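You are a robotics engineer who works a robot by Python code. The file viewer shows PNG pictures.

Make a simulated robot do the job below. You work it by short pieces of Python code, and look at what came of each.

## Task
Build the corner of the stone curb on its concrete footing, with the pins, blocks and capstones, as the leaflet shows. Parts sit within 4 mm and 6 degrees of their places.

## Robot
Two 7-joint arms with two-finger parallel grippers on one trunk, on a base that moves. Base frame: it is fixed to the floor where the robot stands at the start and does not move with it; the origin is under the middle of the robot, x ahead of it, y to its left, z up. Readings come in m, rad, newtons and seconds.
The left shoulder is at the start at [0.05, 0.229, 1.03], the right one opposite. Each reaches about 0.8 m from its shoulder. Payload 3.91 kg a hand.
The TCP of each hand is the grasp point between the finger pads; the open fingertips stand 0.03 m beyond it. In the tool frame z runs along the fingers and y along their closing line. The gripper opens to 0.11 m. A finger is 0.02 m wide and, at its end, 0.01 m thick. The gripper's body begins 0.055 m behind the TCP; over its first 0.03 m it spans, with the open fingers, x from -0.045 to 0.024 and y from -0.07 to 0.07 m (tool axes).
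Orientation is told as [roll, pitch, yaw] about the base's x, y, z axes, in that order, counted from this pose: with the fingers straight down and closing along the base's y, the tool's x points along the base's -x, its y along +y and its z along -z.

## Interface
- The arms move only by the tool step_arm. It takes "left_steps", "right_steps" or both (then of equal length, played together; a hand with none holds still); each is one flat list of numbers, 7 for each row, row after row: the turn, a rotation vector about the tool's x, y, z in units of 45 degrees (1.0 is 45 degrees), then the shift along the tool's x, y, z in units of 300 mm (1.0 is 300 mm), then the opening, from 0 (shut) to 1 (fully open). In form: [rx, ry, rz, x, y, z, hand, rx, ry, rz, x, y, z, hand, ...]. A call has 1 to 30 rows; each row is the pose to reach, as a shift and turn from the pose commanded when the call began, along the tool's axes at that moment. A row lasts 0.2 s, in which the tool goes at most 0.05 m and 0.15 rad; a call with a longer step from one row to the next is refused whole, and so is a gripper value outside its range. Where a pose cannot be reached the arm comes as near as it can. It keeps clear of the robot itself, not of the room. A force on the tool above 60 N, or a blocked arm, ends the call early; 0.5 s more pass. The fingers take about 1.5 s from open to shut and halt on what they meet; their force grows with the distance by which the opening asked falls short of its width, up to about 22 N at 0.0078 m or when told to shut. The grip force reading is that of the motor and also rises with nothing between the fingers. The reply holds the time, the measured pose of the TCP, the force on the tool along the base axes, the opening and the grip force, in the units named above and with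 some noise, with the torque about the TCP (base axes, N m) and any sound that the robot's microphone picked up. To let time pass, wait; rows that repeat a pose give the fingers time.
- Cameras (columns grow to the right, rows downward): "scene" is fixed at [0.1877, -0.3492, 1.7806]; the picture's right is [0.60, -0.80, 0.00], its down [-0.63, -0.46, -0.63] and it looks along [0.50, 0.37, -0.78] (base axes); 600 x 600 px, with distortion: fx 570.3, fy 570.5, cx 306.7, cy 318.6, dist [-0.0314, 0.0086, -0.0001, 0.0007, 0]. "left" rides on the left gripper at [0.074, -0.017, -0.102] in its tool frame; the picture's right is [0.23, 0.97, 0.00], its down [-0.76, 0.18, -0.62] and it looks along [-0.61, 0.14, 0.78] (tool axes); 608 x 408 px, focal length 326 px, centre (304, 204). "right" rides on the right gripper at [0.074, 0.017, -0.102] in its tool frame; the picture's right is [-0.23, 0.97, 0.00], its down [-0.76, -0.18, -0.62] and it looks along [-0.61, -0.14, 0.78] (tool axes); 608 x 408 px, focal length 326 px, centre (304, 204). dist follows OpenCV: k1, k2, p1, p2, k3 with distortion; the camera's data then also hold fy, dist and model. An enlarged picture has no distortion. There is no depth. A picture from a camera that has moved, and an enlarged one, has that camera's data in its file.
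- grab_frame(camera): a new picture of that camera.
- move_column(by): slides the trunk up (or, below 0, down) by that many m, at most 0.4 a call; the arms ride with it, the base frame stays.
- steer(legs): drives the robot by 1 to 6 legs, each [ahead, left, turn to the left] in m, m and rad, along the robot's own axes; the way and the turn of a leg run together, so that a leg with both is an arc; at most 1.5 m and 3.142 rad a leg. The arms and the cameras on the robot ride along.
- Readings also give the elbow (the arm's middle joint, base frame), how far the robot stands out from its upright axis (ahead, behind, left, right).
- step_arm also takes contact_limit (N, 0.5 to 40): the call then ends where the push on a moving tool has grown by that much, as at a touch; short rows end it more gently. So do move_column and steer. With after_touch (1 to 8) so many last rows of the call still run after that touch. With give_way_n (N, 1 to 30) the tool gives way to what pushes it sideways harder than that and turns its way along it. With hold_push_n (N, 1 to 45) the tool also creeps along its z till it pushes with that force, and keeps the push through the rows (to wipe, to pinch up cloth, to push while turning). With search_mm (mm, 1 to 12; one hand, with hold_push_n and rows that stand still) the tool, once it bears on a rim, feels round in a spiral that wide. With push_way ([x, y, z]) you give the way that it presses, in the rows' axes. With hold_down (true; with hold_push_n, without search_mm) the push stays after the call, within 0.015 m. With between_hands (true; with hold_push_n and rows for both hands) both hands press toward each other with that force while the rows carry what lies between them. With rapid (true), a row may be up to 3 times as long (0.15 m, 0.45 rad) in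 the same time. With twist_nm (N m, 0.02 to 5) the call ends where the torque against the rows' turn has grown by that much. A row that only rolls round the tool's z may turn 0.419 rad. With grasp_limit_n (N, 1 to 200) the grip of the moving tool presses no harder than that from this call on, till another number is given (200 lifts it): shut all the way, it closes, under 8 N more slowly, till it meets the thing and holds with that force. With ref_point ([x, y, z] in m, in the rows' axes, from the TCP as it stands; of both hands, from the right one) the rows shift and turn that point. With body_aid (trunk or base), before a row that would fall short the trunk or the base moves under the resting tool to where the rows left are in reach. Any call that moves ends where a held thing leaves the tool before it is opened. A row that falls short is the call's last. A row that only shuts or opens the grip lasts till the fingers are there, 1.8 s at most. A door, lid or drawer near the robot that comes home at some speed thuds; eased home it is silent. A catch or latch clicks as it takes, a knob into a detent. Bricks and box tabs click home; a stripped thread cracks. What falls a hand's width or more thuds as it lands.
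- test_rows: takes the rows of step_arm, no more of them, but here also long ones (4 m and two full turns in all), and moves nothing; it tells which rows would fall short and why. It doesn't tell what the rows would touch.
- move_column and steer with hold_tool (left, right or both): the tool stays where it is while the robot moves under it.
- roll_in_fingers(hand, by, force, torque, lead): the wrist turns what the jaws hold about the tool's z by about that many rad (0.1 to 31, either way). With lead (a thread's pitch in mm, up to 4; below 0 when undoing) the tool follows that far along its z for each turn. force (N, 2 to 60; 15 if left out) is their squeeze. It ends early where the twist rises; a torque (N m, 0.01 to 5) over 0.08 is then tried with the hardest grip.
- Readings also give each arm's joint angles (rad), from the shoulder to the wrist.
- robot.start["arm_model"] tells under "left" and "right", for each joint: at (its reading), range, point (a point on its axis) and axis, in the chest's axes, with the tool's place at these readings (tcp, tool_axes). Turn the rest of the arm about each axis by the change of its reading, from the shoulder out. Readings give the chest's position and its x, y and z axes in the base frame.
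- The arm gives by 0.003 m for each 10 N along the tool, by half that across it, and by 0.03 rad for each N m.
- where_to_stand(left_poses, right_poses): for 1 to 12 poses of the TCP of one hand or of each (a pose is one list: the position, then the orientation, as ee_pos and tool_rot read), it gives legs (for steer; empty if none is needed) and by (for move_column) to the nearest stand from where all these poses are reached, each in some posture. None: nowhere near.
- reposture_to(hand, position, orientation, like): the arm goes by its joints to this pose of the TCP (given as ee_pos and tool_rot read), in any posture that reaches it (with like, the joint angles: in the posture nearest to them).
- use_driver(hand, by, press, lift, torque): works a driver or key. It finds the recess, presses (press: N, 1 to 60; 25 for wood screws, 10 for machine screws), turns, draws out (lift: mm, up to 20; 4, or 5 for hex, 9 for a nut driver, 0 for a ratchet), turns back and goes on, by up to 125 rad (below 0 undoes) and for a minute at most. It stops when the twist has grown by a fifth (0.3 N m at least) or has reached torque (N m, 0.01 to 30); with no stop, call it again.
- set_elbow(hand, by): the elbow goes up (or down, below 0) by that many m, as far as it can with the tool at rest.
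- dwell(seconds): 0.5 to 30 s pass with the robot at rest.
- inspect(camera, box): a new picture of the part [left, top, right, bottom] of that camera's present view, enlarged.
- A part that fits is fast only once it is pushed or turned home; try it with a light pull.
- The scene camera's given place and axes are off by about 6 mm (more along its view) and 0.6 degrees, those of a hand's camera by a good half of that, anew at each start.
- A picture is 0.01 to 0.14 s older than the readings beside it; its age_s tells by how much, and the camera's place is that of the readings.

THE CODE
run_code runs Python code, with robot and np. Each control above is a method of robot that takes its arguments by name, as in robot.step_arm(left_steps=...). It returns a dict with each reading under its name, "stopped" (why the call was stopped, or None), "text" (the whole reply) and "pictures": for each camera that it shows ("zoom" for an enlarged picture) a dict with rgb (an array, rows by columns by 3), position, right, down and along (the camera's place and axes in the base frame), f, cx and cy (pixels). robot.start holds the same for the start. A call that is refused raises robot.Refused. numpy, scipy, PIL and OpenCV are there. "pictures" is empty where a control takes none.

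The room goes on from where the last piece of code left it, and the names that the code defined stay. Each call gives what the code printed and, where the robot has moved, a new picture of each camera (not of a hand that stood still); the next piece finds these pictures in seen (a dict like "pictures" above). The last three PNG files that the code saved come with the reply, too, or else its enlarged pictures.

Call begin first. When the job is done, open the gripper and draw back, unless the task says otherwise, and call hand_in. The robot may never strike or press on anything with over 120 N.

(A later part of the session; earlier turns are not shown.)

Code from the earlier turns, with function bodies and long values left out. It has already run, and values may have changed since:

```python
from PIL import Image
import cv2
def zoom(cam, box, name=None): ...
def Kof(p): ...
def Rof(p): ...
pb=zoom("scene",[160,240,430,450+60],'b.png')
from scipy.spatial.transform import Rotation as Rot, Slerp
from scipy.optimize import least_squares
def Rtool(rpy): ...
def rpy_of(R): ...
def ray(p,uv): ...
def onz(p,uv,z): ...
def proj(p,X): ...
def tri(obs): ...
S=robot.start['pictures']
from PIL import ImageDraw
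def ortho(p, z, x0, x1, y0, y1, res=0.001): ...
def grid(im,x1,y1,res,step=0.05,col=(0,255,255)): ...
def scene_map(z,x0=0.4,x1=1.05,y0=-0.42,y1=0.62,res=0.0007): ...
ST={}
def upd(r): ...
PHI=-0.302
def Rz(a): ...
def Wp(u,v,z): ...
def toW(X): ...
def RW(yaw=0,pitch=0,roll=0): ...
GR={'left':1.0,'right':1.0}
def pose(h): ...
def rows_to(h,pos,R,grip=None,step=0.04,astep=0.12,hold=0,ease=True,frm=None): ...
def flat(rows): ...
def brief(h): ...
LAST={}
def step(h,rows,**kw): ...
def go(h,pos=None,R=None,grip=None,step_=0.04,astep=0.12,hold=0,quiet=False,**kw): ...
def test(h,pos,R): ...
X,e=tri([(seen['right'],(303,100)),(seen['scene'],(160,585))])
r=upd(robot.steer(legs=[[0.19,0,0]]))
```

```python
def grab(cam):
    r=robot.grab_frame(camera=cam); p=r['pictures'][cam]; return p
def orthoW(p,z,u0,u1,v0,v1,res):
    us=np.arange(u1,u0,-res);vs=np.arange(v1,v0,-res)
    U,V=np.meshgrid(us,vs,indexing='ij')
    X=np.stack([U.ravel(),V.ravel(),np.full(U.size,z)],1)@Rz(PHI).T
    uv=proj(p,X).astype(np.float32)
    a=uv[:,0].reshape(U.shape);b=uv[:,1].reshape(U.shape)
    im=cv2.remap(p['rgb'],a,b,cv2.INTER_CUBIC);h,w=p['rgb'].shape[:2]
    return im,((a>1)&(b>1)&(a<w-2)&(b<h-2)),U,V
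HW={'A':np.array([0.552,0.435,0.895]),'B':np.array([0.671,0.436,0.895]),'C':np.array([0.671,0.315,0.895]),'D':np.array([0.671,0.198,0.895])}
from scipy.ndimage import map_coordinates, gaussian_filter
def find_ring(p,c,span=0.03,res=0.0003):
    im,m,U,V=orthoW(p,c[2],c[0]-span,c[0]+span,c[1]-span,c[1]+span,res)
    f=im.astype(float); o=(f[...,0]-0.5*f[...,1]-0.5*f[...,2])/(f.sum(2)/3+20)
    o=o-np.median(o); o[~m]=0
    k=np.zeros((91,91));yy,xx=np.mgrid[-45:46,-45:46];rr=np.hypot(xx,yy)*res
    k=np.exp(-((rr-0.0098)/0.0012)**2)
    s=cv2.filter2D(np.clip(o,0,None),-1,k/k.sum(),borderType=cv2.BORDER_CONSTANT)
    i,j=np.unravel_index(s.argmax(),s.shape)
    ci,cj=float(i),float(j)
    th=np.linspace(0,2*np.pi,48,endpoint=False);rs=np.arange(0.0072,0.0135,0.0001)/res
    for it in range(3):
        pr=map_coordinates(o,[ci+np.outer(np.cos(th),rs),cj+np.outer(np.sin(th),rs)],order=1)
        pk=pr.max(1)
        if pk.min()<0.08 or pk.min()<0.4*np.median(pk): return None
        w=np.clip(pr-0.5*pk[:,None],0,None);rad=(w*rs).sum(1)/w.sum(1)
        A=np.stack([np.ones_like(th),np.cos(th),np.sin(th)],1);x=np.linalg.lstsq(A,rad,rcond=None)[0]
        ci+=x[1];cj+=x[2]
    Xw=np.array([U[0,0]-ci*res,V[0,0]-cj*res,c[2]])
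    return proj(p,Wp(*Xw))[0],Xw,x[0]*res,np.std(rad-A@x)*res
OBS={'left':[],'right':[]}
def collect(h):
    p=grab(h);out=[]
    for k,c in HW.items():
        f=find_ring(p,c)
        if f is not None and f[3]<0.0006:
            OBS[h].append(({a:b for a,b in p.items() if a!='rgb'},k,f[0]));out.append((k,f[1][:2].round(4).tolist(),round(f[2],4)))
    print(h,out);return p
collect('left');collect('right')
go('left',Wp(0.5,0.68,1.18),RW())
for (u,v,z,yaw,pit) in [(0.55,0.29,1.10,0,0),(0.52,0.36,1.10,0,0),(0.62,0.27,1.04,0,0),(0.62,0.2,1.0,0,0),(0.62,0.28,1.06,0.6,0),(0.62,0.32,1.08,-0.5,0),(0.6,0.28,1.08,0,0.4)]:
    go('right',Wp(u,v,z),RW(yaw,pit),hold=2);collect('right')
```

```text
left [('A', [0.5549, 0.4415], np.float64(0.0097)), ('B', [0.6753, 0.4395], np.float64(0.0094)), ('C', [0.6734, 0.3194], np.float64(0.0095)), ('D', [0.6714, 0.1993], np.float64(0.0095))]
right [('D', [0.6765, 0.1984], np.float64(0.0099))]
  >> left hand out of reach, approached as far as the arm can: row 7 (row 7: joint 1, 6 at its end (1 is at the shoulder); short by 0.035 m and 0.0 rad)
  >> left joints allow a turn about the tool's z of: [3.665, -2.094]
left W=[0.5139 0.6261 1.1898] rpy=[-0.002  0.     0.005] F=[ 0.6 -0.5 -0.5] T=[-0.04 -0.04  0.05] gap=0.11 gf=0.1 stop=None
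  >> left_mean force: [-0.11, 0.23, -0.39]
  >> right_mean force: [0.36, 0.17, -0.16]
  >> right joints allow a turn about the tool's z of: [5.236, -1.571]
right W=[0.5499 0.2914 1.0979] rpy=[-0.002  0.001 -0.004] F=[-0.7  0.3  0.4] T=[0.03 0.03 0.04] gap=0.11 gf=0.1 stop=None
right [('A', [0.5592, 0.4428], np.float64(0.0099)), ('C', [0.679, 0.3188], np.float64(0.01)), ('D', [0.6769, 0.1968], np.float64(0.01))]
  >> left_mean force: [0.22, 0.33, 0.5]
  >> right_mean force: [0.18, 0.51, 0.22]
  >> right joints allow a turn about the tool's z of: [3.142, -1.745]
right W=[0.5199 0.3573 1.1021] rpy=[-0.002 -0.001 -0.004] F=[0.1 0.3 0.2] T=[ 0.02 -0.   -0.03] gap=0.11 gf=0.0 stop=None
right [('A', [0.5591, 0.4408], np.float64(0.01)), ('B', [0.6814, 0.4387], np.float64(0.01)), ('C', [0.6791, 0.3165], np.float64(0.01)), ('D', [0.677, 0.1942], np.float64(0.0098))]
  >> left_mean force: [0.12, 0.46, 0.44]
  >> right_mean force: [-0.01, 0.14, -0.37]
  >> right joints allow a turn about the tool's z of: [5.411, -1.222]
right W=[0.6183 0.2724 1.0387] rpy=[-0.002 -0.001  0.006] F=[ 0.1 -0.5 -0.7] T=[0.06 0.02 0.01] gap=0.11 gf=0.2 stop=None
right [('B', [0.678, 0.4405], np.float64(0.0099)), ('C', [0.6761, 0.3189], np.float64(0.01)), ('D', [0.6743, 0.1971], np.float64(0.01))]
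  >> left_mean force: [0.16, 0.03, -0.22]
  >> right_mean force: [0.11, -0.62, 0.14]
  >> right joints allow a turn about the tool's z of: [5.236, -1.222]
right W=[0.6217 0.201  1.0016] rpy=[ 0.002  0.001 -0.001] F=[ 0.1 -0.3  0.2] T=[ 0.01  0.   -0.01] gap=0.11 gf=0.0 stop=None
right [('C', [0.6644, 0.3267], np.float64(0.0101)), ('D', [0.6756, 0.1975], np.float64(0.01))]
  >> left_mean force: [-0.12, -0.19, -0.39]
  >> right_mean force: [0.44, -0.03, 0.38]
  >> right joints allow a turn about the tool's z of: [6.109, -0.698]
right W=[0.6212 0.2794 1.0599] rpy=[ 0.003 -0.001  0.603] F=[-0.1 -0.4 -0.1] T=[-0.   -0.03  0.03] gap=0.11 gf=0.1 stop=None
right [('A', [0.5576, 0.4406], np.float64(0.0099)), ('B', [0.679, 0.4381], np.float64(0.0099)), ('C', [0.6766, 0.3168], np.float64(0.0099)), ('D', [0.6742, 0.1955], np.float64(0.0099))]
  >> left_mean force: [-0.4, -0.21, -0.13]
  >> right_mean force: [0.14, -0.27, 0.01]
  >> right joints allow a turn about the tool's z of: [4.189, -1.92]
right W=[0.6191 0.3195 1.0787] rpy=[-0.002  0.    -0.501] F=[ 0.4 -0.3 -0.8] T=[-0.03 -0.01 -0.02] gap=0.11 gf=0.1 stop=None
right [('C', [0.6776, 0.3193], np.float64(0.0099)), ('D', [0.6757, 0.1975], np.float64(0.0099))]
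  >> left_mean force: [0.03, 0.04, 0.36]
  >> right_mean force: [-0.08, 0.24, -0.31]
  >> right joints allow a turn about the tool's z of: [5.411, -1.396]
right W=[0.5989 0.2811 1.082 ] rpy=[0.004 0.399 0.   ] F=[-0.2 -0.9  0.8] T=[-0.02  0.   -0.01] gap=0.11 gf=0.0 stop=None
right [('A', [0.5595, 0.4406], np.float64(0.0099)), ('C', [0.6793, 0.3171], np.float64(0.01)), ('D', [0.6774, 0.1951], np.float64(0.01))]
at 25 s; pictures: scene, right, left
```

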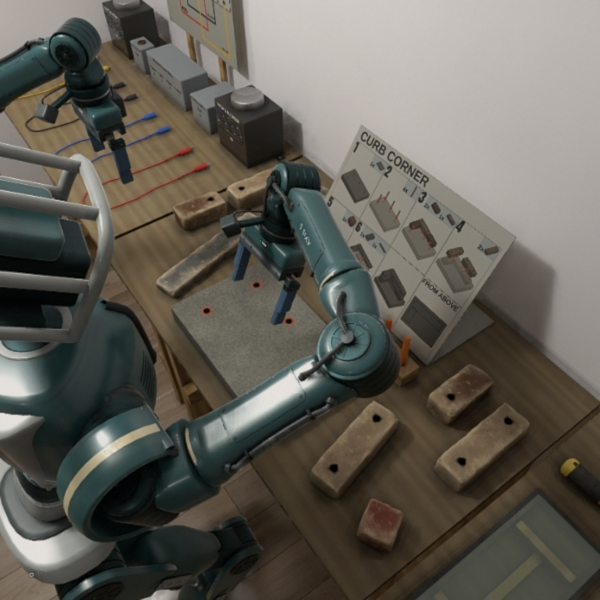

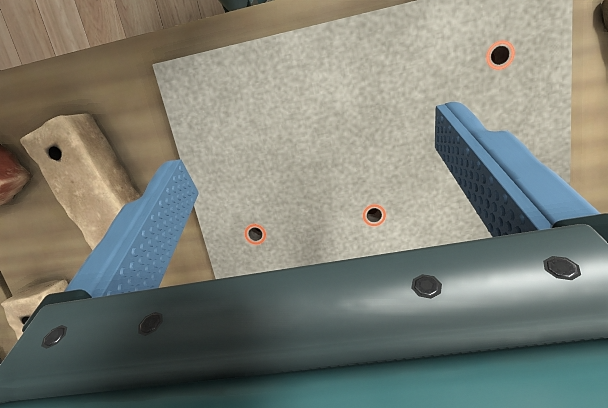

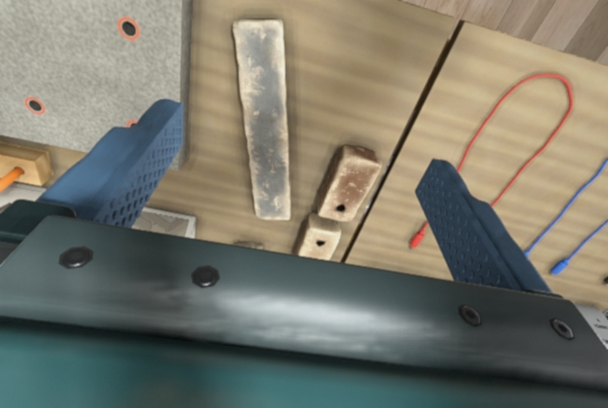

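```python
def step(h,rows,**kw):
    r=upd(robot.step_arm(**{h+'_steps':flat(rows)},**kw)); GR[h]=rows[-1][6]; LAST['r']=r
    for l in r['text'].split('\n'):
        if (':' not in l or l.split(':')[0] not in robot.start) and 'mean force' not in l and 'joints allow' not in l: print('  >>',l)
    return r
for (u,v,z,yaw,pit) in [(0.64,0.26,1.06,1.2,0),(0.66,0.25,1.04,1.7,0),(0.64,0.17,1.02,1.2,0),(0.64,0.31,0.98,0,0),(0.64,0.195,0.97,0,0)]:
    go('right',Wp(u,v,z),RW(yaw,pit),hold=2,quiet=True);collect('right')
go('right',Wp(0.55,0.0,1.10),RW())
for (u,v,z,yaw,pit) in [(0.55,0.36,1.10,0,0),(0.62,0.38,1.04,0,0),(0.62,0.43,1.0,0,0),(0.64,0.43,0.97,0,0),(0.6,0.38,1.08,0,0.4),(0.62,0.33,1.06,0.5,0),(0.62,0.38,1.06,-0.6,0),(0.62,0.42,1.06,-1.2,0),(0.63,0.40,1.04,-1.7,0),(0.62,0.33,1.02,-1.0,0)]:
    go('left',Wp(u,v,z),RW(yaw,pit),hold=2,quiet=True);collect('left')
go('left',Wp(0.56,0.60,1.12),RW())
```

```text
right [('B', [0.678, 0.4395], np.float64(0.0098)), ('C', [0.6755, 0.317], np.float64(0.01)), ('D', [0.6732, 0.1953], np.float64(0.01))]
  >> right hand out of reach, approached as far as the arm can: row 2 (row 2: joint 6, 7 at its end (1 is at the shoulder); short by 0.003 m and 0.052 rad)
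right [('A', [0.5706, 0.4529], np.float64(0.01)), ('B', [0.6791, 0.4393], np.float64(0.0099)), ('C', [0.6769, 0.3171], np.float64(0.01))]
right [('B', [0.6546, 0.4253], np.float64(0.0101)), ('C', [0.6769, 0.3196], np.float64(0.01)), ('D', [0.6748, 0.1975], np.float64(0.01))]
right [('B', [0.6782, 0.4402], np.float64(0.01)), ('C', [0.6763, 0.3178], np.float64(0.01))]
right [('D', [0.6741, 0.1982], np.float64(0.01))]
right W=[ 0.5513 -0.0018  1.0971] rpy=[ 0.005 -0.006  0.   ] F=[ 0.6 -0.   0.1] T=[0.02 0.02 0.  ] gap=0.11 gf=0.0 stop=None
left [('A', [0.5557, 0.4414], np.float64(0.0098)), ('B', [0.6769, 0.4394], np.float64(0.0096)), ('C', [0.6749, 0.3184], np.float64(0.0097)), ('D', [0.6525, 0.1796], np.float64(0.0099))]
left [('B', [0.6759, 0.4382], np.float64(0.0098)), ('C', [0.6739, 0.3178], np.float64(0.0098)), ('D', [0.672, 0.1977], np.float64(0.0098))]
left [('B', [0.6767, 0.4407], np.float64(0.0099)), ('C', [0.6549, 0.3146], np.float64(0.0102))]
left [('B', [0.6761, 0.4374], np.float64(0.0099))]
left [('A', [0.5564, 0.4404], np.float64(0.0098)), ('B', [0.6772, 0.4385], np.float64(0.0097)), ('C', [0.6753, 0.3178], np.float64(0.0098)), ('D', [0.6534, 0.1803], np.float64(0.0101))]
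left [('A', [0.5565, 0.4399], np.float64(0.0098)), ('B', [0.6773, 0.4376], np.float64(0.0097)), ('C', [0.675, 0.3169], np.float64(0.0098))]
left [('B', [0.6777, 0.4409], np.float64(0.0098)), ('C', [0.6756, 0.3204], np.float64(0.0098)), ('D', [0.6888, 0.2103], np.float64(0.0102))]
left [('B', [0.6786, 0.4404], np.float64(0.0098)), ('C', [0.6763, 0.3202], np.float64(0.0097))]
left [('B', [0.6803, 0.4393], np.float64(0.0099)), ('C', [0.6783, 0.3184], np.float64(0.0098)), ('D', [0.6795, 0.2151], np.float64(0.0102))]
left [('B', [0.6806, 0.442], np.float64(0.0099)), ('C', [0.6784, 0.3207], np.float64(0.0099)), ('D', [0.6763, 0.1998], np.float64(0.0097))]
left W=[0.5603 0.6011 1.1214] rpy=[ 0.    -0.004 -0.001] F=[ 0.7 -0.4 -0.1] T=[0.02 0.04 0.01] gap=0.11 gf=0.1 stop=None
at 57 s; pictures: scene, right, left
```

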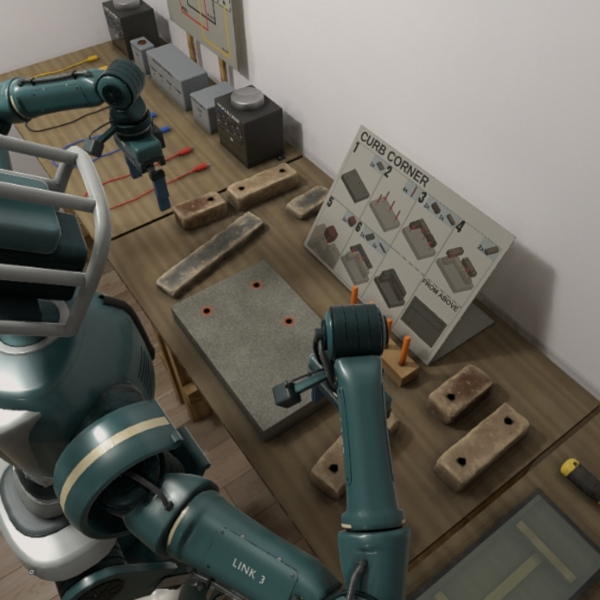

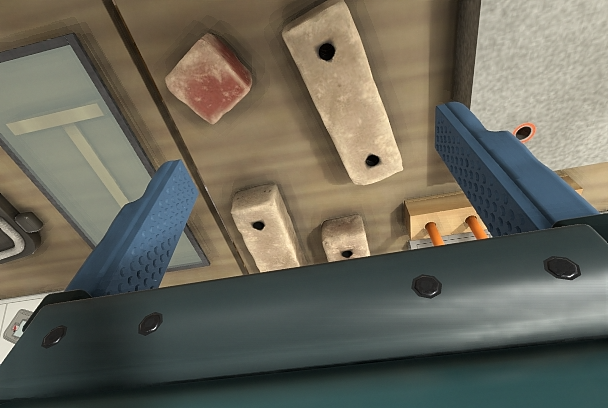

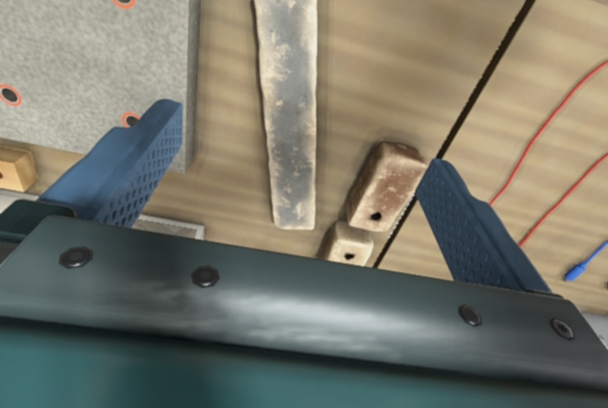

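```python
CAL={'left':np.zeros(7),'right':np.zeros(7)}
def corr(p,c):
    q=dict(p);Rc=Rof(p).T
    Rn=Rc@Rot.from_rotvec(c[:3]).as_matrix()
    q['position']=np.array(p['position'])+Rc@c[3:6];q['right'],q['down'],q['along']=Rn.T
    q['f']=p['f']*(1+c[6])
    return q
keys=list(HW)
def resid(x,hs,prior=True):
    out=[]
    for n,h in enumerate(hs):
        c=x[9+7*n:16+7*n]
        for p,k,uv in OBS[h]:
            i=keys.index(k);X=Wp(x[2*i],x[2*i+1],x[8]);q=corr(p,c)
            d=np.linalg.norm(X-q['position'])
            out+=list((proj(q,X)[0]-uv)*d/p['f']/0.0005)
        if prior: out+=list(c/np.array([.006,.006,.006,.004,.004,.004,.001]))
    return np.array(out)
for hs in (['right'],['left'],['right','left']):
    x0=np.r_[np.concatenate([HW[k][:2] for k in keys]),0.895,np.zeros(7*len(hs))]
    s=least_squares(resid,x0,args=(hs,),loss='cauchy',x_scale=0.001)
    rr=resid(s.x,hs,False)*0.5
    print(hs,s.x[:8].reshape(4,2),s.x[8],s.x[9:],'med abs mm',np.median(np.abs(rr)),'n',len(rr))
print(rr.reshape(-1,2).round(2).T)
print(np.sqrt(np.diag(np.linalg.inv(s.jac.T@s.jac))))
```

```text
['right'] [[0.5602 0.4386]
 [0.679  0.4361]
 [0.6773 0.3169]
 [0.6754 0.1972]] 0.8934834061576893 [ 0.01    0.0001 -0.0021 -0.0004  0.0013  0.0078  0.0001] med abs mm 0.33254278365978257 n 68
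['left'] [[0.5583 0.4391]
 [0.6782 0.4379]
 [0.6774 0.3181]
 [0.6768 0.1975]] 0.8953895723970882 [ 0.     -0.0033 -0.0111  0.0006  0.0013  0.0031 -0.    ] med abs mm 0.3723348912706732 n 64
['right', 'left'] [[0.5588 0.4386]
 [0.6782 0.4367]
 [0.6769 0.3169]
 [0.6755 0.1966]] 0.893999039135043 [ 0.0108  0.0024 -0.0055 -0.0013  0.0019  0.0059  0.0001 -0.0005 -0.006  -0.0059  0.0001  0.0004  0.004   0.0001] med abs mm 0.40234566286060197 n 132
[[  0.03  -1.53  -0.86  -0.97  -0.06  -0.21   0.2    0.19  -0.35  -0.06  -0.25 -10.05   0.2    1.54   1.79   1.05   0.61  -0.85  -1.01   1.42   1.03   0.61
   -0.18  -0.4   -0.32  13.13   0.86   0.71 -17.6   -0.06  -0.38   0.23   0.49  -0.1   -0.32  -0.16  -0.05   0.18  -0.6   -0.26   0.04  26.13   0.26   0.02
   -0.03  -2.81   5.95   0.08   0.33  -0.11  -0.26  21.57   1.33   1.11   0.38  -1.13  -1.   -20.13   0.08   0.52   0.16   0.71  -4.86  -2.69  -1.86  -1.61]
 [  0.94  -0.03  -0.23  -0.2   -0.12  -0.42  -0.14  -0.19   1.25   0.86   0.55  15.55  -0.46  -0.05   0.34   0.2   -0.17   0.78   0.87  -0.13  -0.41  -0.42
    0.48   0.47   0.23 -13.78   0.23  -0.29  19.68  -0.04  -1.18  -0.1   -0.18   0.65   0.4   -0.21  -0.11  -0.09   0.23  -0.61  -0.55  25.27   0.24   0.32
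    0.17  -1.01  21.53   0.13   0.49   0.26   0.06  27.63  -1.1   -1.09  -1.05   0.15   0.34  -9.01   0.89   1.14  -0.17  -0.09  12.08  -0.47  -0.14  -0.15]]
[0.0005 0.0004 0.0003 0.0003 0.0003 0.0003 0.0005 0.0004 0.0009 0.0028 0.0021 0.0028 0.0008 0.0011 0.0009 0.001  0.0019 0.0018 0.0021 0.0006 0.0008 0.0009
 0.001 ]
at 57 s; pictures: none, as the robot has not moved
```

```python
for h in OBS:
    keep=[]
    for p,k,uv in OBS[h]:
        i=keys.index(k);X=toW(onz(p,uv,0.895))
        if np.linalg.norm(X[:2]-s.x[2*i:2*i+2])<0.008: keep.append((p,k,uv))
    OBS[h]=keep
ps=[grab('right') for i in range(8)]
print(np.array([np.r_[p['position'],p['along'],p['right']] for p in ps]))
ds=[upd(robot.dwell(seconds=0.5)) for i in range(6)]
print(np.array([np.r_[d['right_ee_pos'],d['right_tool_rot']] for d in ds]))
for h in OBS:
    for p,k,uv in OBS[h]: pass
hs=['right','left']
s=least_squares(resid,s.x,args=(hs,),loss='soft_l1',x_scale=0.001);print(s.x)
rr=(resid(s.x,hs,False)*0.5).reshape(-1,2)
for (p,k,uv),e in zip(OBS['right']+OBS['left'],rr): print(toW(p['position']).round(3),k,uv.round(0),e.round(2))
```

```text
[[ 0.4621 -0.1273  1.1987  0.5392 -0.314  -0.7815  0.5084  0.8611  0.0048]
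 [ 0.4621 -0.1273  1.1987  0.5392 -0.314  -0.7815  0.5084  0.8611  0.0048]
 [ 0.4621 -0.1273  1.1987  0.5392 -0.314  -0.7815  0.5084  0.8611  0.0048]
 [ 0.4621 -0.1273  1.1987  0.5392 -0.314  -0.7815  0.5084  0.8611  0.0048]
 [ 0.4621 -0.1273  1.1987  0.5392 -0.314  -0.7815  0.5084  0.8611  0.0048]
 [ 0.4621 -0.1273  1.1987  0.5392 -0.314  -0.7815  0.5084  0.8611  0.0048]
 [ 0.4621 -0.1273  1.1987  0.5392 -0.314  -0.7815  0.5084  0.8611  0.0048]
 [ 0.4621 -0.1273  1.1987  0.5392 -0.314  -0.7815  0.5084  0.8611  0.0048]]
[[ 0.5261 -0.1655  1.0973  0.003  -0.004  -0.304 ]
 [ 0.5261 -0.1654  1.0973  0.003  -0.004  -0.304 ]
 [ 0.5261 -0.1654  1.0973  0.003  -0.004  -0.304 ]
 [ 0.5261 -0.1655  1.0973  0.003  -0.004  -0.304 ]
 [ 0.5261 -0.1655  1.0973  0.003  -0.004  -0.304 ]
 [ 0.5261 -0.1655  1.0973  0.003  -0.004  -0.304 ]]
[ 0.5591  0.4387  0.6784  0.437   0.6772  0.3172  0.6757  0.1971  0.8943  0.0106  0.0027 -0.0052 -0.001   0.0023  0.0057  0.0001 -0.0013 -0.0049 -0.0067
 -0.0001  0.0003  0.004  -0.    ]
[0.471 0.137 1.233] D [395. 147.] [0.1  0.74]
[0.477 0.311 1.201] A [483.  19.] [-1.89  0.  ]
[0.477 0.311 1.201] C [354. 169.] [-0.85 -0.44]
[0.477 0.311 1.201] D [249. 188.] [-0.87 -0.36]
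[0.447 0.376 1.205] A [401.  74.] [-0.33 -0.12]
[0.447 0.376 1.205] B [405. 181.] [-0.24 -0.67]
[0.447 0.376 1.205] C [301. 199.] [ 0.21 -0.34]
[0.447 0.376 1.205] D [206. 216.] [ 0.29 -0.35]
[0.545 0.29  1.14 ] B [534. 103.] [-0.39  0.98]
[0.545 0.29  1.14 ] C [375. 133.] [-0.03  0.68]
[0.545 0.29  1.14 ] D [234. 159.] [-0.13  0.42]
[0.549 0.217 1.103] D [316. 164.] [ 0.33 -0.6 ]
[0.552 0.251 1.162] A [526.  65.] [0.84 0.03]
[0.552 0.251 1.162] B [431. 183.] [1.58 0.25]
[0.552 0.251 1.162] C [320. 141.] [0.92 0.21]
[0.552 0.251 1.162] D [185.  90.] [ 0.6  -0.03]
[0.564 0.371 1.181] C [346. 111.] [-0.8   0.38]
[0.564 0.371 1.181] D [253. 183.] [-0.9   0.51]
[0.572 0.297 1.204] A [500.  55.] [ 1.15 -0.26]
[0.572 0.297 1.204] C [374. 215.] [ 1.06 -0.67]
[0.572 0.297 1.204] D [255. 234.] [ 0.68 -0.62]
[0.597 0.196 1.16 ] B [369. 229.] [-0.57  0.45]
[0.597 0.196 1.16 ] C [309. 146.] [-0.77  0.56]
[0.597 0.196 1.16 ] D [217.  19.] [-0.67  0.55]
[0.61  0.189 1.157] B [356. 235.] [0.44 0.2 ]
[0.61  0.189 1.157] C [305. 149.] [ 0.31 -0.21]
[0.597 0.109 1.122] C [361. 235.] [-0.45 -0.03]
[0.597 0.109 1.122] D [286. 139.] [-0.71 -0.99]
[0.567 0.327 1.084] B [525. 115.] [ 0.22 -0.33]
[0.567 0.327 1.084] C [327. 152.] [ 0.55 -0.33]
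[0.564 0.212 1.072] D [322. 167.] [0.04 0.51]
[0.484 0.422 1.333] A [306.  23.] [-0.42  0.58]
[0.484 0.422 1.333] B [284. 116.] [-0.15 -0.18]
[0.484 0.422 1.333] C [197.  95.] [-0.08 -0.18]
[0.484 0.422 1.333] D [103.  73.] [ 0.08 -0.29]
[0.473 0.344 1.201] A [387.  83.] [-0.67  0.63]
[0.473 0.344 1.201] B [345. 187.] [-0.21 -0.41]
[0.473 0.344 1.201] C [240. 165.] [ 0.11 -0.41]
[0.551 0.362 1.145] B [357. 152.] [0.44 0.52]
[0.551 0.362 1.145] C [216. 120.] [0.2  0.51]
[0.551 0.362 1.145] D [55. 84.] [0.1 0.3]
[0.546 0.413 1.098] B [300. 175.] [-2.61 -0.75]
[0.567 0.414 1.071] B [302. 168.] [0.31 0.42]
[0.569 0.362 1.202] A [360. 115.] [0.31 0.78]
[0.569 0.362 1.202] B [328. 235.] [-0.02  0.43]
[0.569 0.362 1.202] C [207. 212.] [-0.2   0.19]
[0.567 0.281 1.162] A [455.  95.] [ 1.04 -0.6 ]
[0.567 0.281 1.162] B [348. 184.] [ 1.04 -0.77]
[0.567 0.281 1.162] C [250. 105.] [ 0.41 -0.74]
[0.549 0.407 1.164] B [395. 105.] [-0.75  0.24]
[0.549 0.407 1.164] C [266. 148.] [-0.75  0.35]
[0.576 0.481 1.161] B [380.  90.] [0.47 0.72]
[0.576 0.481 1.161] C [296. 188.] [0.71 0.98]
[0.624 0.475 1.144] B [381.  25.] [ 0.56 -0.62]
[0.624 0.475 1.144] C [346. 174.] [ 0.88 -0.35]
[0.566 0.385 1.12 ] B [498.  32.] [-2.01 -0.49]
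[0.566 0.385 1.12 ] C [345. 150.] [-1.49 -0.18]
[0.566 0.385 1.12 ] D [244. 227.] [-1.36 -0.24]
at 60 s; pictures: scene
```

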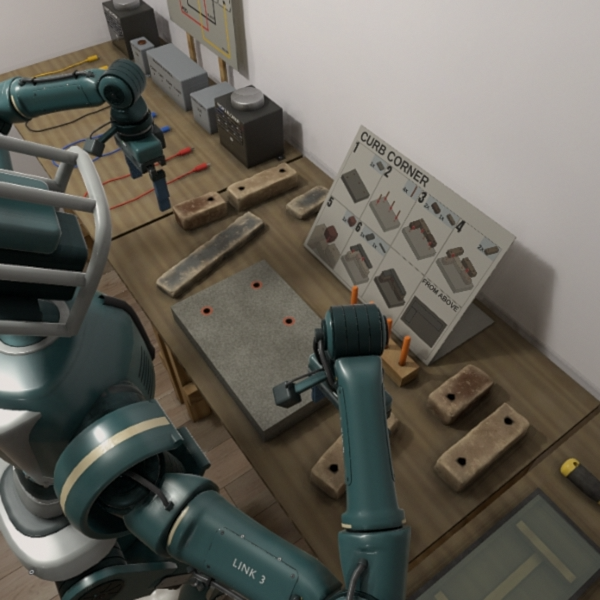

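```python
def hole_model(x):
    c,a=x[:2],x[2];Rm=Rz(a)[:2,:2]
    return {k:c+Rm@np.array(o) for k,o in dict(A=(-.12,0),B=(0,0),C=(0,-.12),D=(0,-.24)).items()}
def resid2(x):
    hm=hole_model(x);return resid(np.r_[np.concatenate([hm[k] for k in keys]),x[3:]],hs)
s2=least_squares(resid2,np.r_[0.678,0.437,-0.012,s.x[8:]],loss='soft_l1',x_scale=0.001);print(s2.x,s2.cost,s.cost)
CAL['right']=s2.x[4:11];CAL['left']=s2.x[11:18];ZF=s2.x[3];FY=s2.x[2]
HW={k:np.r_[v,ZF] for k,v in hole_model(s2.x).items()};print(HW)
def shot(h,name=None):
    p=corr(grab(h),CAL[h]);p['tcp']=pose(h)
    if name: Image.fromarray(p['rgb']).save(name)
    return p
def zshot(h,box,name=None):
    p=corr(zoom(h,box,name),CAL[h]);p['tcp']=pose(h);return p
go('right',Wp(0.70,0.18,1.08),RW(),hold=2)
pr1=zshot('right',[152,30,456,234],'a.png');print(pr1['rgb'].shape)
go('right',Wp(0.74,0.10,1.08),RW(yaw=0.7),hold=2)
pr2=zshot('right',[152,30,456,234],'b.png')
```

```text
[ 0.6787  0.4371 -0.0128  0.8939  0.0114  0.0031 -0.0054 -0.0011  0.0023  0.0058  0.0001 -0.0013 -0.0046 -0.0062 -0.0001  0.0002  0.004  -0.0001] 69.69937621212614 67.17916633845515
{'A': array([0.5587, 0.4387, 0.8939]), 'B': array([0.6787, 0.4371, 0.8939]), 'C': array([0.6771, 0.3172, 0.8939]), 'D': array([0.6756, 0.1972, 0.8939])}
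right W=[0.7006 0.1817 1.0784] rpy=[-0.001  0.005  0.004] F=[0.5 0.1 0.5] T=[ 0.01 -0.06  0.01] gap=0.11 gf=0.0 stop=None
(408, 608, 3)
right W=[0.7384 0.1008 1.0795] rpy=[0.001 0.002 0.696] F=[0.6 0.1 0.2] T=[0. 0. 0.] gap=0.11 gf=0.0 stop=None
at 64 s; pictures: scene, right, a.png, b.png
```

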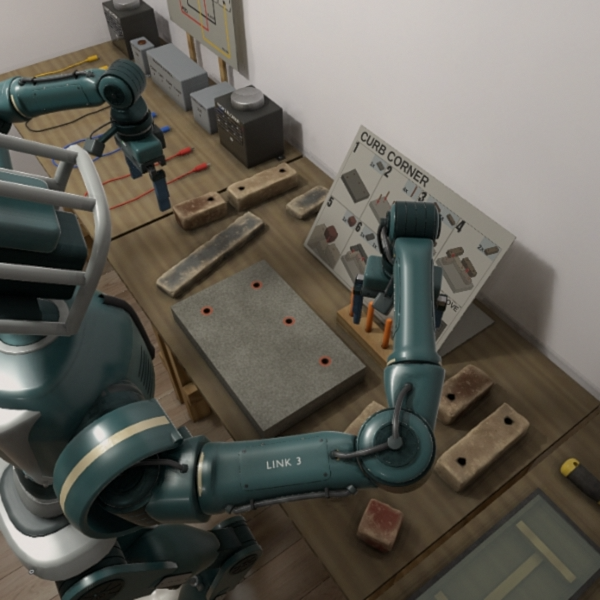

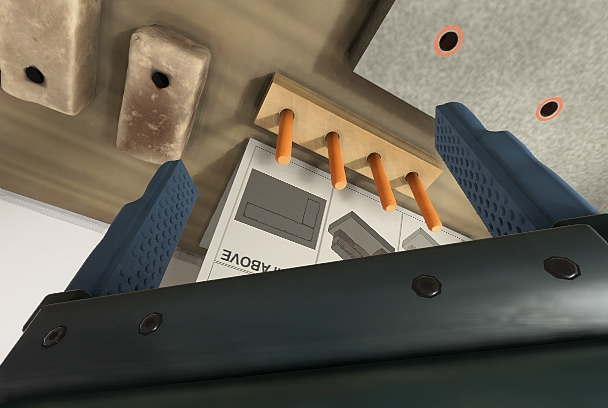

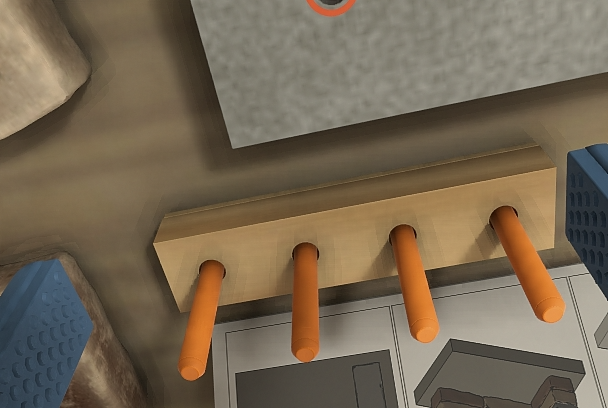

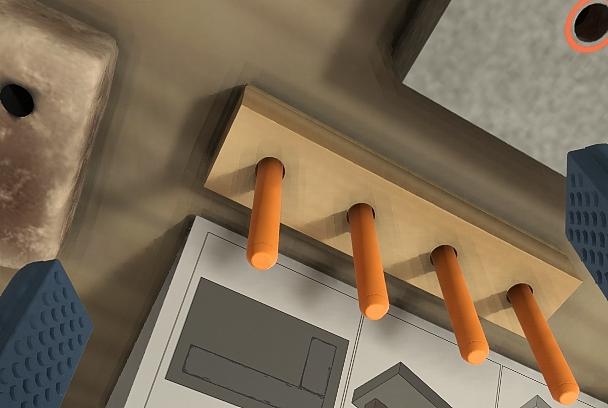

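```python
t1=[(190,373),(305,354),(426,334),(552,314)];t2=[(262,262),(375,312),(477,357),(568,398)]
PT=[]
for a,b in zip(t1,t2):
    X,e=tri([(pr1,a),(pr2,b)]);PT.append(toW(X));print(toW(X),e)
for a,b in [((153,243),(204,186)),((556,168),(583,283)),((232,148),(401,83)),((212,324),(196,215)),((211,271),(270,168)),((504,216),(520,294))]:
    X,e=tri([(pr1,a),(pr2,b)]);print(toW(X),e)
X=Wp(*PT[1]);print('dia',27*((X-pr1['position'])@pr1['along'])/pr1['f'])
```

```text
[0.7922 0.1115 0.969 ] [0.00038710885576022906, 0.0003871088557601334]
[0.793  0.1607 0.9683] [0.00024406153721111964, 0.00024406153721094455]
[0.7935 0.2102 0.968 ] [0.00010540992448565272, 0.00010540992448576072]
[0.7942 0.2594 0.968 ] [4.4488946868508415e-06, 4.448894686894113e-06]
[0.7898 0.0854 0.8898] [0.019754749482234213, 0.019754749482234185]
[0.7728 0.2846 0.8863] [6.637032968774395e-05, 6.637032968794164e-05]
[0.7282 0.1418 0.8961] [0.00037384953757801877, 0.000373849537578056]
[0.8458 0.0905 0.8538] [0.0003261079870854501, 0.0003261079870856373]
[0.7913 0.1106 0.8862] [0.0003443237924480062, 0.0003443237924477771]
[0.7941 0.2608 0.8839] [0.00025457754710008005, 0.00025457754709984093]
dia 0.011087469612522747
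at 64 s; pictures: none, as the robot has not moved
```

```python
CMD={'left':None,'right':None}
def cmd(h): return CMD[h] if CMD[h] is not None else pose(h)
def go(h,pos=None,R=None,grip=None,step_=0.04,astep=0.12,hold=0,quiet=False,k=0.35,**kw):
    p0,Ra=cmd(h)
    if pos is None: pos=p0
    if R is None: R=Ra
    rows=rows_to(h,pos,R,grip,step_,astep,hold,frm=(p0,Ra))
    assert len(rows)<=30,len(rows)
    r=step(h,rows,**kw)
    pm,Rm=pose(h)
    dr=Rot.from_matrix(Rm@R.T).as_rotvec()
    if r['stopped'] or 'out of reach' in r['text'] or np.linalg.norm(pm-pos)>0.008 or np.linalg.norm(dr)>0.04 or 'hold_push_n' in kw or 'give_way_n' in kw:
        CMD[h]=None
    else:
        CMD[h]=(np.array(pos)+k*(pm-pos),Rot.from_rotvec(k*dr).as_matrix()@R)
    if not quiet or r['stopped']: print(brief(h))
    return r
def rel(h,d=(0,0,0),yaw=0,**kw):
    p0,Ra=cmd(h);kw.setdefault('k',0)
    return go(h,p0+Wp(*d),Rz(yaw)@Ra,**kw)
def grip(h,g,hold=1,**kw):
    r=step(h,[[0,0,0,0,0,0,g]]*(1+hold),**kw);print(brief(h));return r
PINS=[(0.7922,0.1113),(0.793,0.161),(0.7935,0.2102),(0.7942,0.2598)]
go('right',Wp(*PINS[3],1.03),RW(),grip=0.33,hold=2)
go('right',Wp(*PINS[3],1.005),RW(),hold=1)
p=zshot('right',[202,60,406,264],'a.png')
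print(toW(onz(p,(304,204),0.968)), proj(p,Wp(*PINS[3],0.968)))
```

```text
right W=[0.7928 0.2614 1.0329] rpy=[ 0.005 -0.007  0.004] F=[-0.1 -1.1  0.4] T=[ 0.01 -0.02  0.03] gap=0.0368 gf=0.0 stop=None
right W=[0.7924 0.2601 1.0057] rpy=[-0.001  0.     0.005] F=[ 0.1 -0.3 -0.1] T=[-0.   -0.02 -0.01] gap=0.0368 gf=0.1 stop=None
[0.8041 0.2582 0.968 ] [[301.5122 166.7765]]
at 67 s; pictures: scene, right, a.png
```

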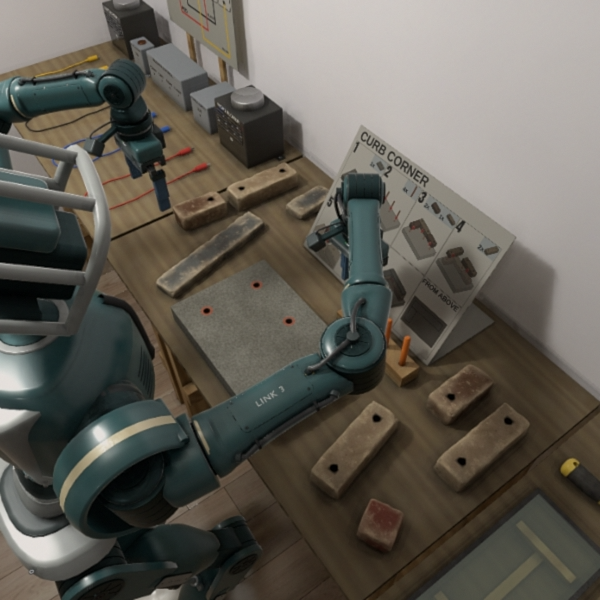

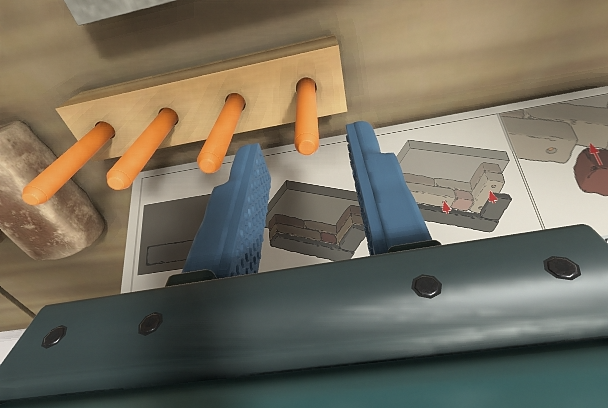

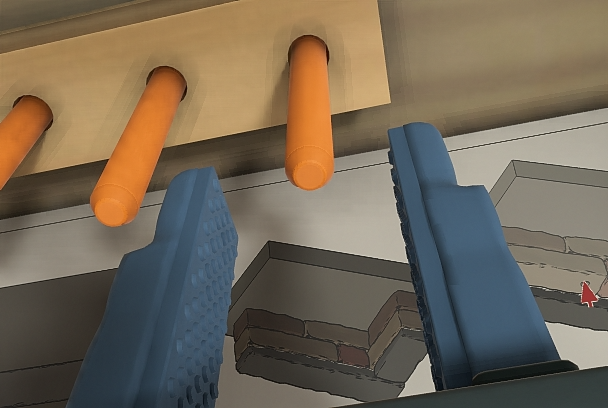

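```python
def overlay(p,pts,name,col=(0,255,0),r=2,lines=None):
    I=Image.fromarray(p['rgb']).convert('RGB');d=ImageDraw.Draw(I)
    for q in proj(p,np.array(pts)): d.ellipse([q[0]-r,q[1]-r,q[0]+r,q[1]+r],outline=col)
    for L in (lines or []):
        d.line([tuple(q) for q in proj(p,np.array(L))],fill=col)
    I.save(name)
print(toW(onz(p,(310,175),0.968)), toW(tri([(p,(310,175)),(pr1,t1[3]),(pr2,t2[3])])[0]))
pp,RR=p['tcp'];g=ST['right_finger_gap']/2
overlay(p,[pp+RR@np.array([x,y,z]) for x in(-.01,.01) for y in (-g,g) for z in (0,0.03)],'a.png')
go('right',Wp(0.7945,0.2605,0.958),RW(),step_=0.02,contact_limit=5)
grip('right',0.0)
p=zshot('right',[202,60,406,264],'b.png')
```

```text
[0.7967 0.2613 0.968 ] [0.7962 0.2608 0.9661]
right W=[0.7952 0.26   0.9607] rpy=[-0.002  0.     0.004] F=[-0.4 -0.5 -0.5] T=[-0.   -0.02  0.  ] gap=0.0368 gf=0.0 stop=None
right W=[0.7953 0.26   0.9605] rpy=[-0.001 -0.    -0.005] F=[-0.  -1.3 -0.2] T=[-0.05  0.02 -0.01] gap=0.0113 gf=21.6 stop=None
at 70 s; pictures: scene, right, a.png, b.png
```

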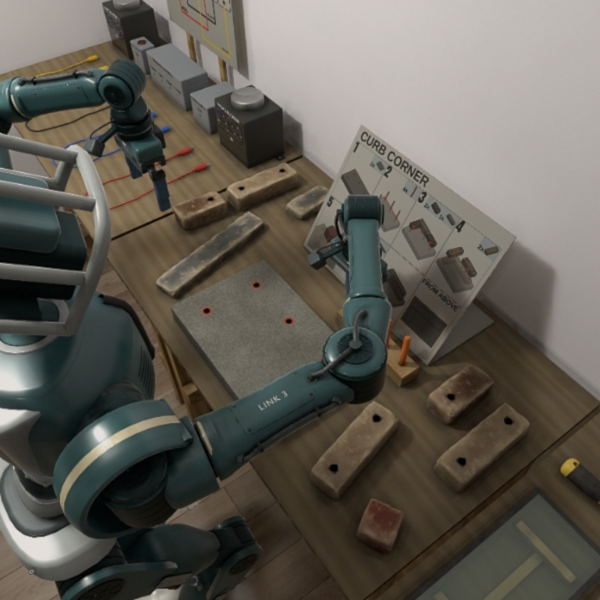

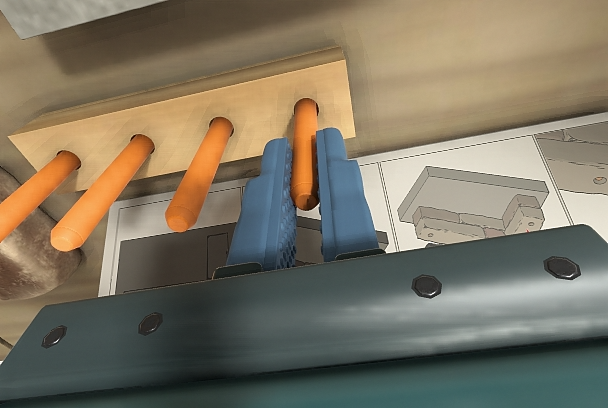

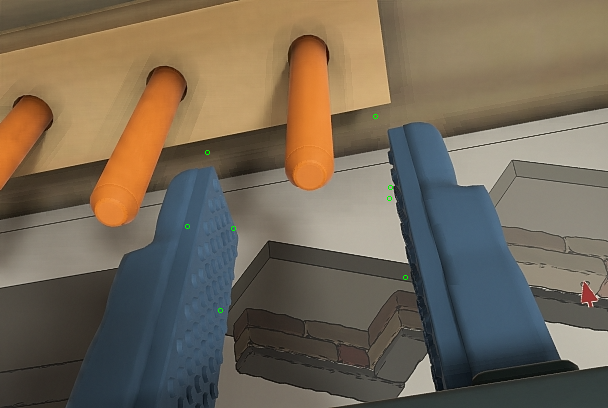

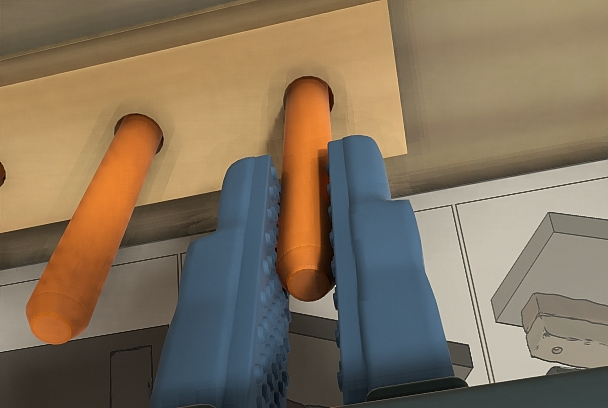

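```python
rel('right',(0,0,0.065),step_=0.015)
B=HW['B']
go('right',Wp(B[0],B[1],1.025),RW(),hold=2)
p=zshot('right',[232,40,376,136],'a.png')
pf=shot('right')
ps=zoom('scene',[200,190,320,310],'b.png')
```

```text
right W=[0.7969 0.2603 1.0248] rpy=[-0.001 -0.    -0.005] F=[ 0.9  0.1 -1. ] T=[ 0.01 -0.01  0.  ] gap=0.0113 gf=22.4 stop=None
right W=[0.6793 0.4388 1.0251] rpy=[-0.001 -0.002 -0.005] F=[ 0.3  0.1 -0.8] T=[-0.   -0.02  0.01] gap=0.0113 gf=22.1 stop=None
at 74 s; pictures: scene, right, a.png, b.png
```

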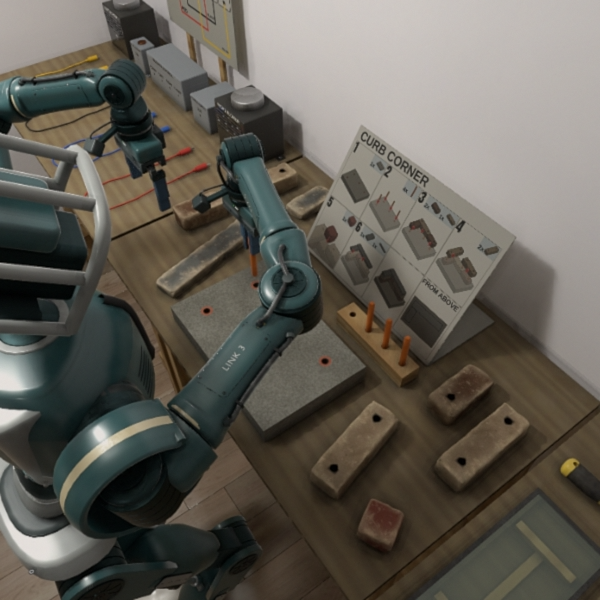

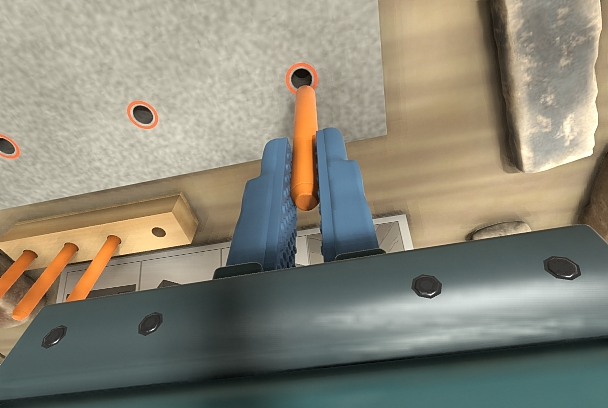

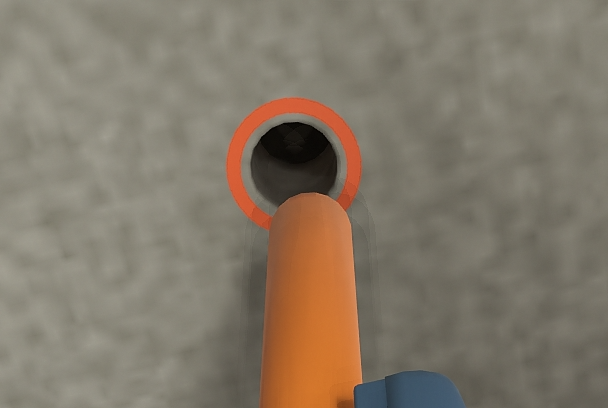

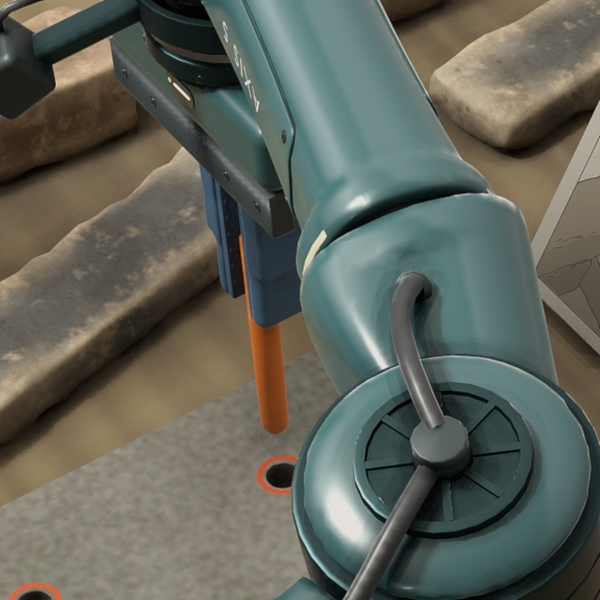

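```python
SO=[]
for k,c in HW.items():
    f=find_ring(pb,c);print(k,f);SO.append((pb,f[0],Wp(*c)))
for uv,X in zip([(548,215),(509,177),(471,140),(433,105)],PT): SO.append((pb,np.array(uv),Wp(*X)))
def rs_(c):
    return np.r_[np.concatenate([(proj(corr(p,np.r_[c,0]),X)[0]-uv)/(0.5 if i<4 else 1.5) for i,(p,uv,X) in enumerate(SO)]),c/np.array([.01,.01,.01,.006,.006,.01])]
ss=least_squares(rs_,np.zeros(6),x_scale=0.001);print(ss.x,ss.fun.round(1));CAL['scene']=np.r_[ss.x,0]
psc=corr(ps,CAL['scene'])
print('ring',toW(onz(psc,(280,476),ZF)),toW(onz(p,(294,164),ZF)),B)
X,e=tri([(psc,(275,421)),(p,(311,230))]);print('tip',toW(X),e)
```

```text
A (array([104.4604, 156.4434]), array([0.5539, 0.4361, 0.8939]), np.float64(0.009688190315227243), np.float64(7.435444318585889e-05))
B (array([214.7553,  99.3464]), array([0.6737, 0.4358, 0.8939]), np.float64(0.009694531058416098), np.float64(9.49660699123779e-05))
C (array([286.4954, 179.0359]), array([0.673 , 0.3163, 0.8939]), np.float64(0.009759074701744046), np.float64(3.6351522534564315e-05))
D (array([366.4099, 267.7039]), array([0.6724, 0.1968, 0.8939]), np.float64(0.00978132043422889), np.float64(4.2517520720552424e-05))
[ 0.0016  0.0029  0.0053 -0.0006 -0.0006  0.0001] [-0.2 -0.6  0.2  0.1  0.3  0.3  0.4  0.7 -0.  -0.5 -0.7 -0.5 -1.1 -0.2 -0.  -0.1  0.2  0.3  0.5 -0.1 -0.1  0. ]
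ring [0.6772 0.4367 0.8939] [0.6788 0.438  0.8939] [0.6787 0.4371 0.8939]
tip [0.6799 0.4405 0.9228] [0.00021911663413340707, 0.00021911663413315595]
at 74 s; pictures: none, as the robot has not moved
```

```python
rel('right',(-0.0015,-0.0028,-0.022),step_=0.012,hold=1)
p=zshot('right',[232,40,376,136],'a.png')
ps=corr(zoom('scene',[226,250,286,310],'b.png'),CAL['scene'])
```

```text
right W=[0.6786 0.4355 1.0039] rpy=[-0.001 -0.    -0.005] F=[ 0.8 -0.4  0.5] T=[-0.01  0.02  0.01] gap=0.0113 gf=21.4 stop=None
at 74 s; pictures: scene, right, a.png, b.png
```

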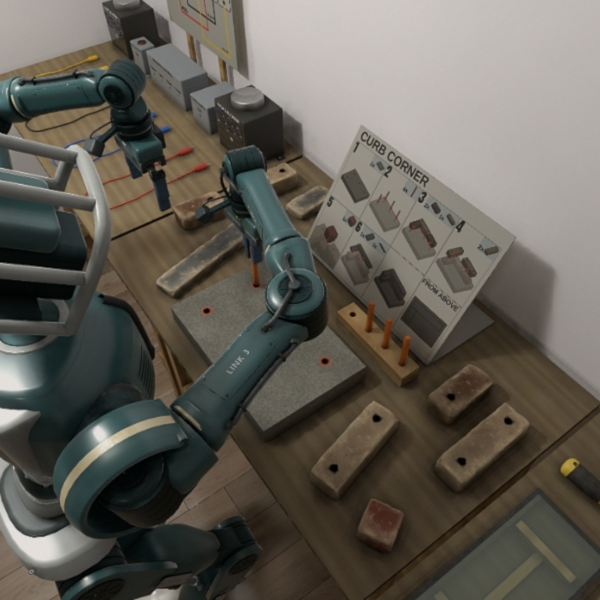

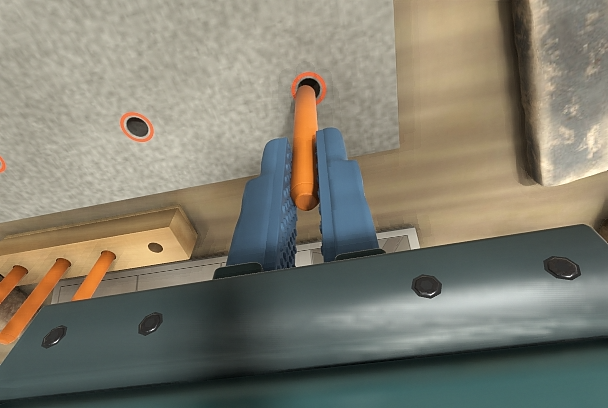

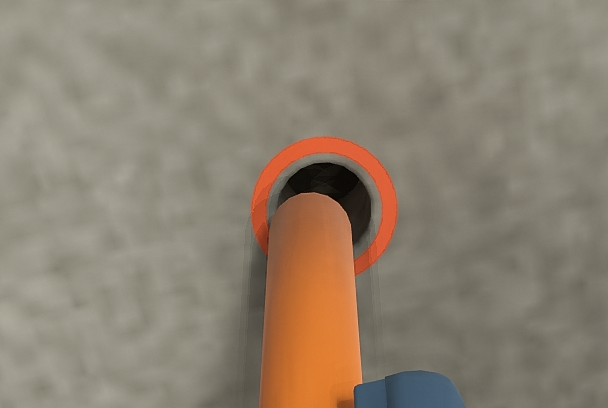

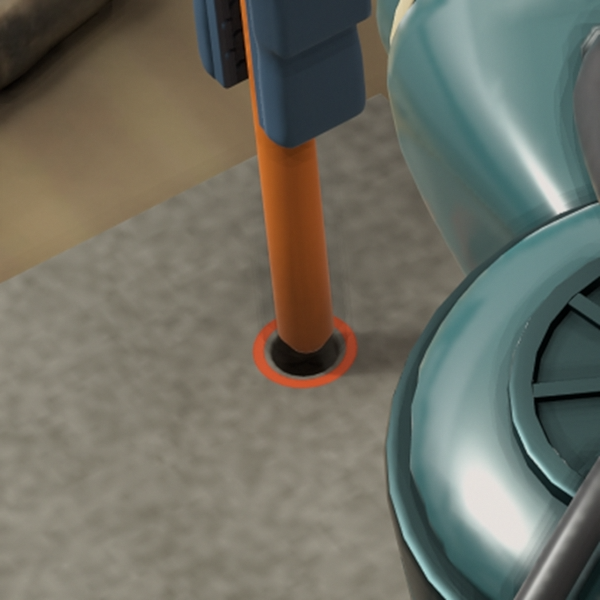

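```python
rel('right',(0.0003,0.0016,-0.001),hold=1)
p=zshot('right',[232,40,376,136],'a.png')
ps=corr(zoom('scene',[226,250,286,310],'b.png'),CAL['scene'])
```

```text
right W=[0.6781 0.4363 1.0025] rpy=[-0.002 -0.002 -0.003] F=[ 0.8  0.  -0.2] T=[-0.    0.01  0.01] gap=0.0113 gf=21.9 stop=None
at 75 s; pictures: scene, a.png, b.png
```

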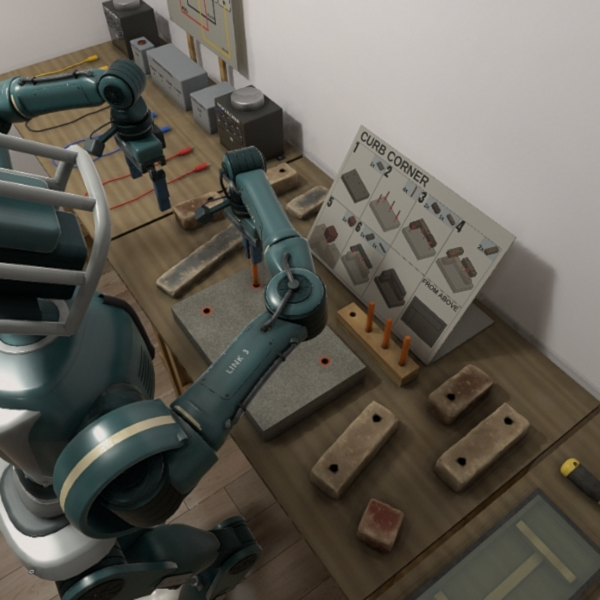

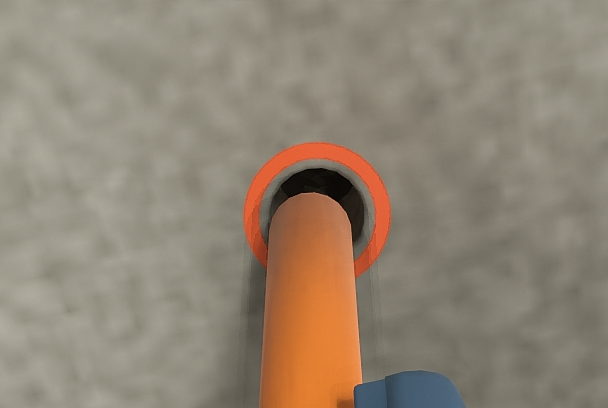

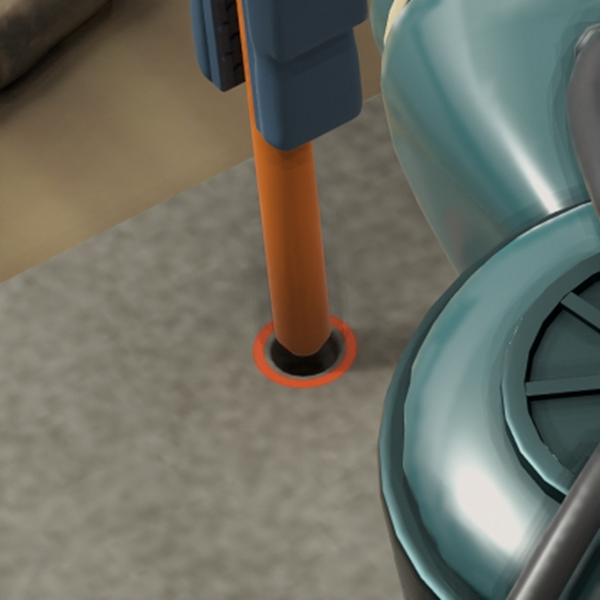

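```python
rel('right',(0,0.0005,-0.05),step_=0.004,contact_limit=6)
p=zshot('right',[202,60,406,264],'a.png')
```

```text
>> stopped in row 10 (right hand): the force on the tool changed by as much as was asked; the commanded pose now lies on the row's line, as far along as the tool got
right W=[0.6785 0.4365 0.9737] rpy=[-0.001 -0.002 -0.004] F=[-0.4 -0.1  1. ] T=[0.01 0.   0.05] gap=0.0113 gf=21.9 stop=stopped in row 10 (right hand): the force on the tool changed by as much as was asked; the commanded pose now lies on the row's line, as far along as the tool got
at 78 s; pictures: scene, right, a.png
```

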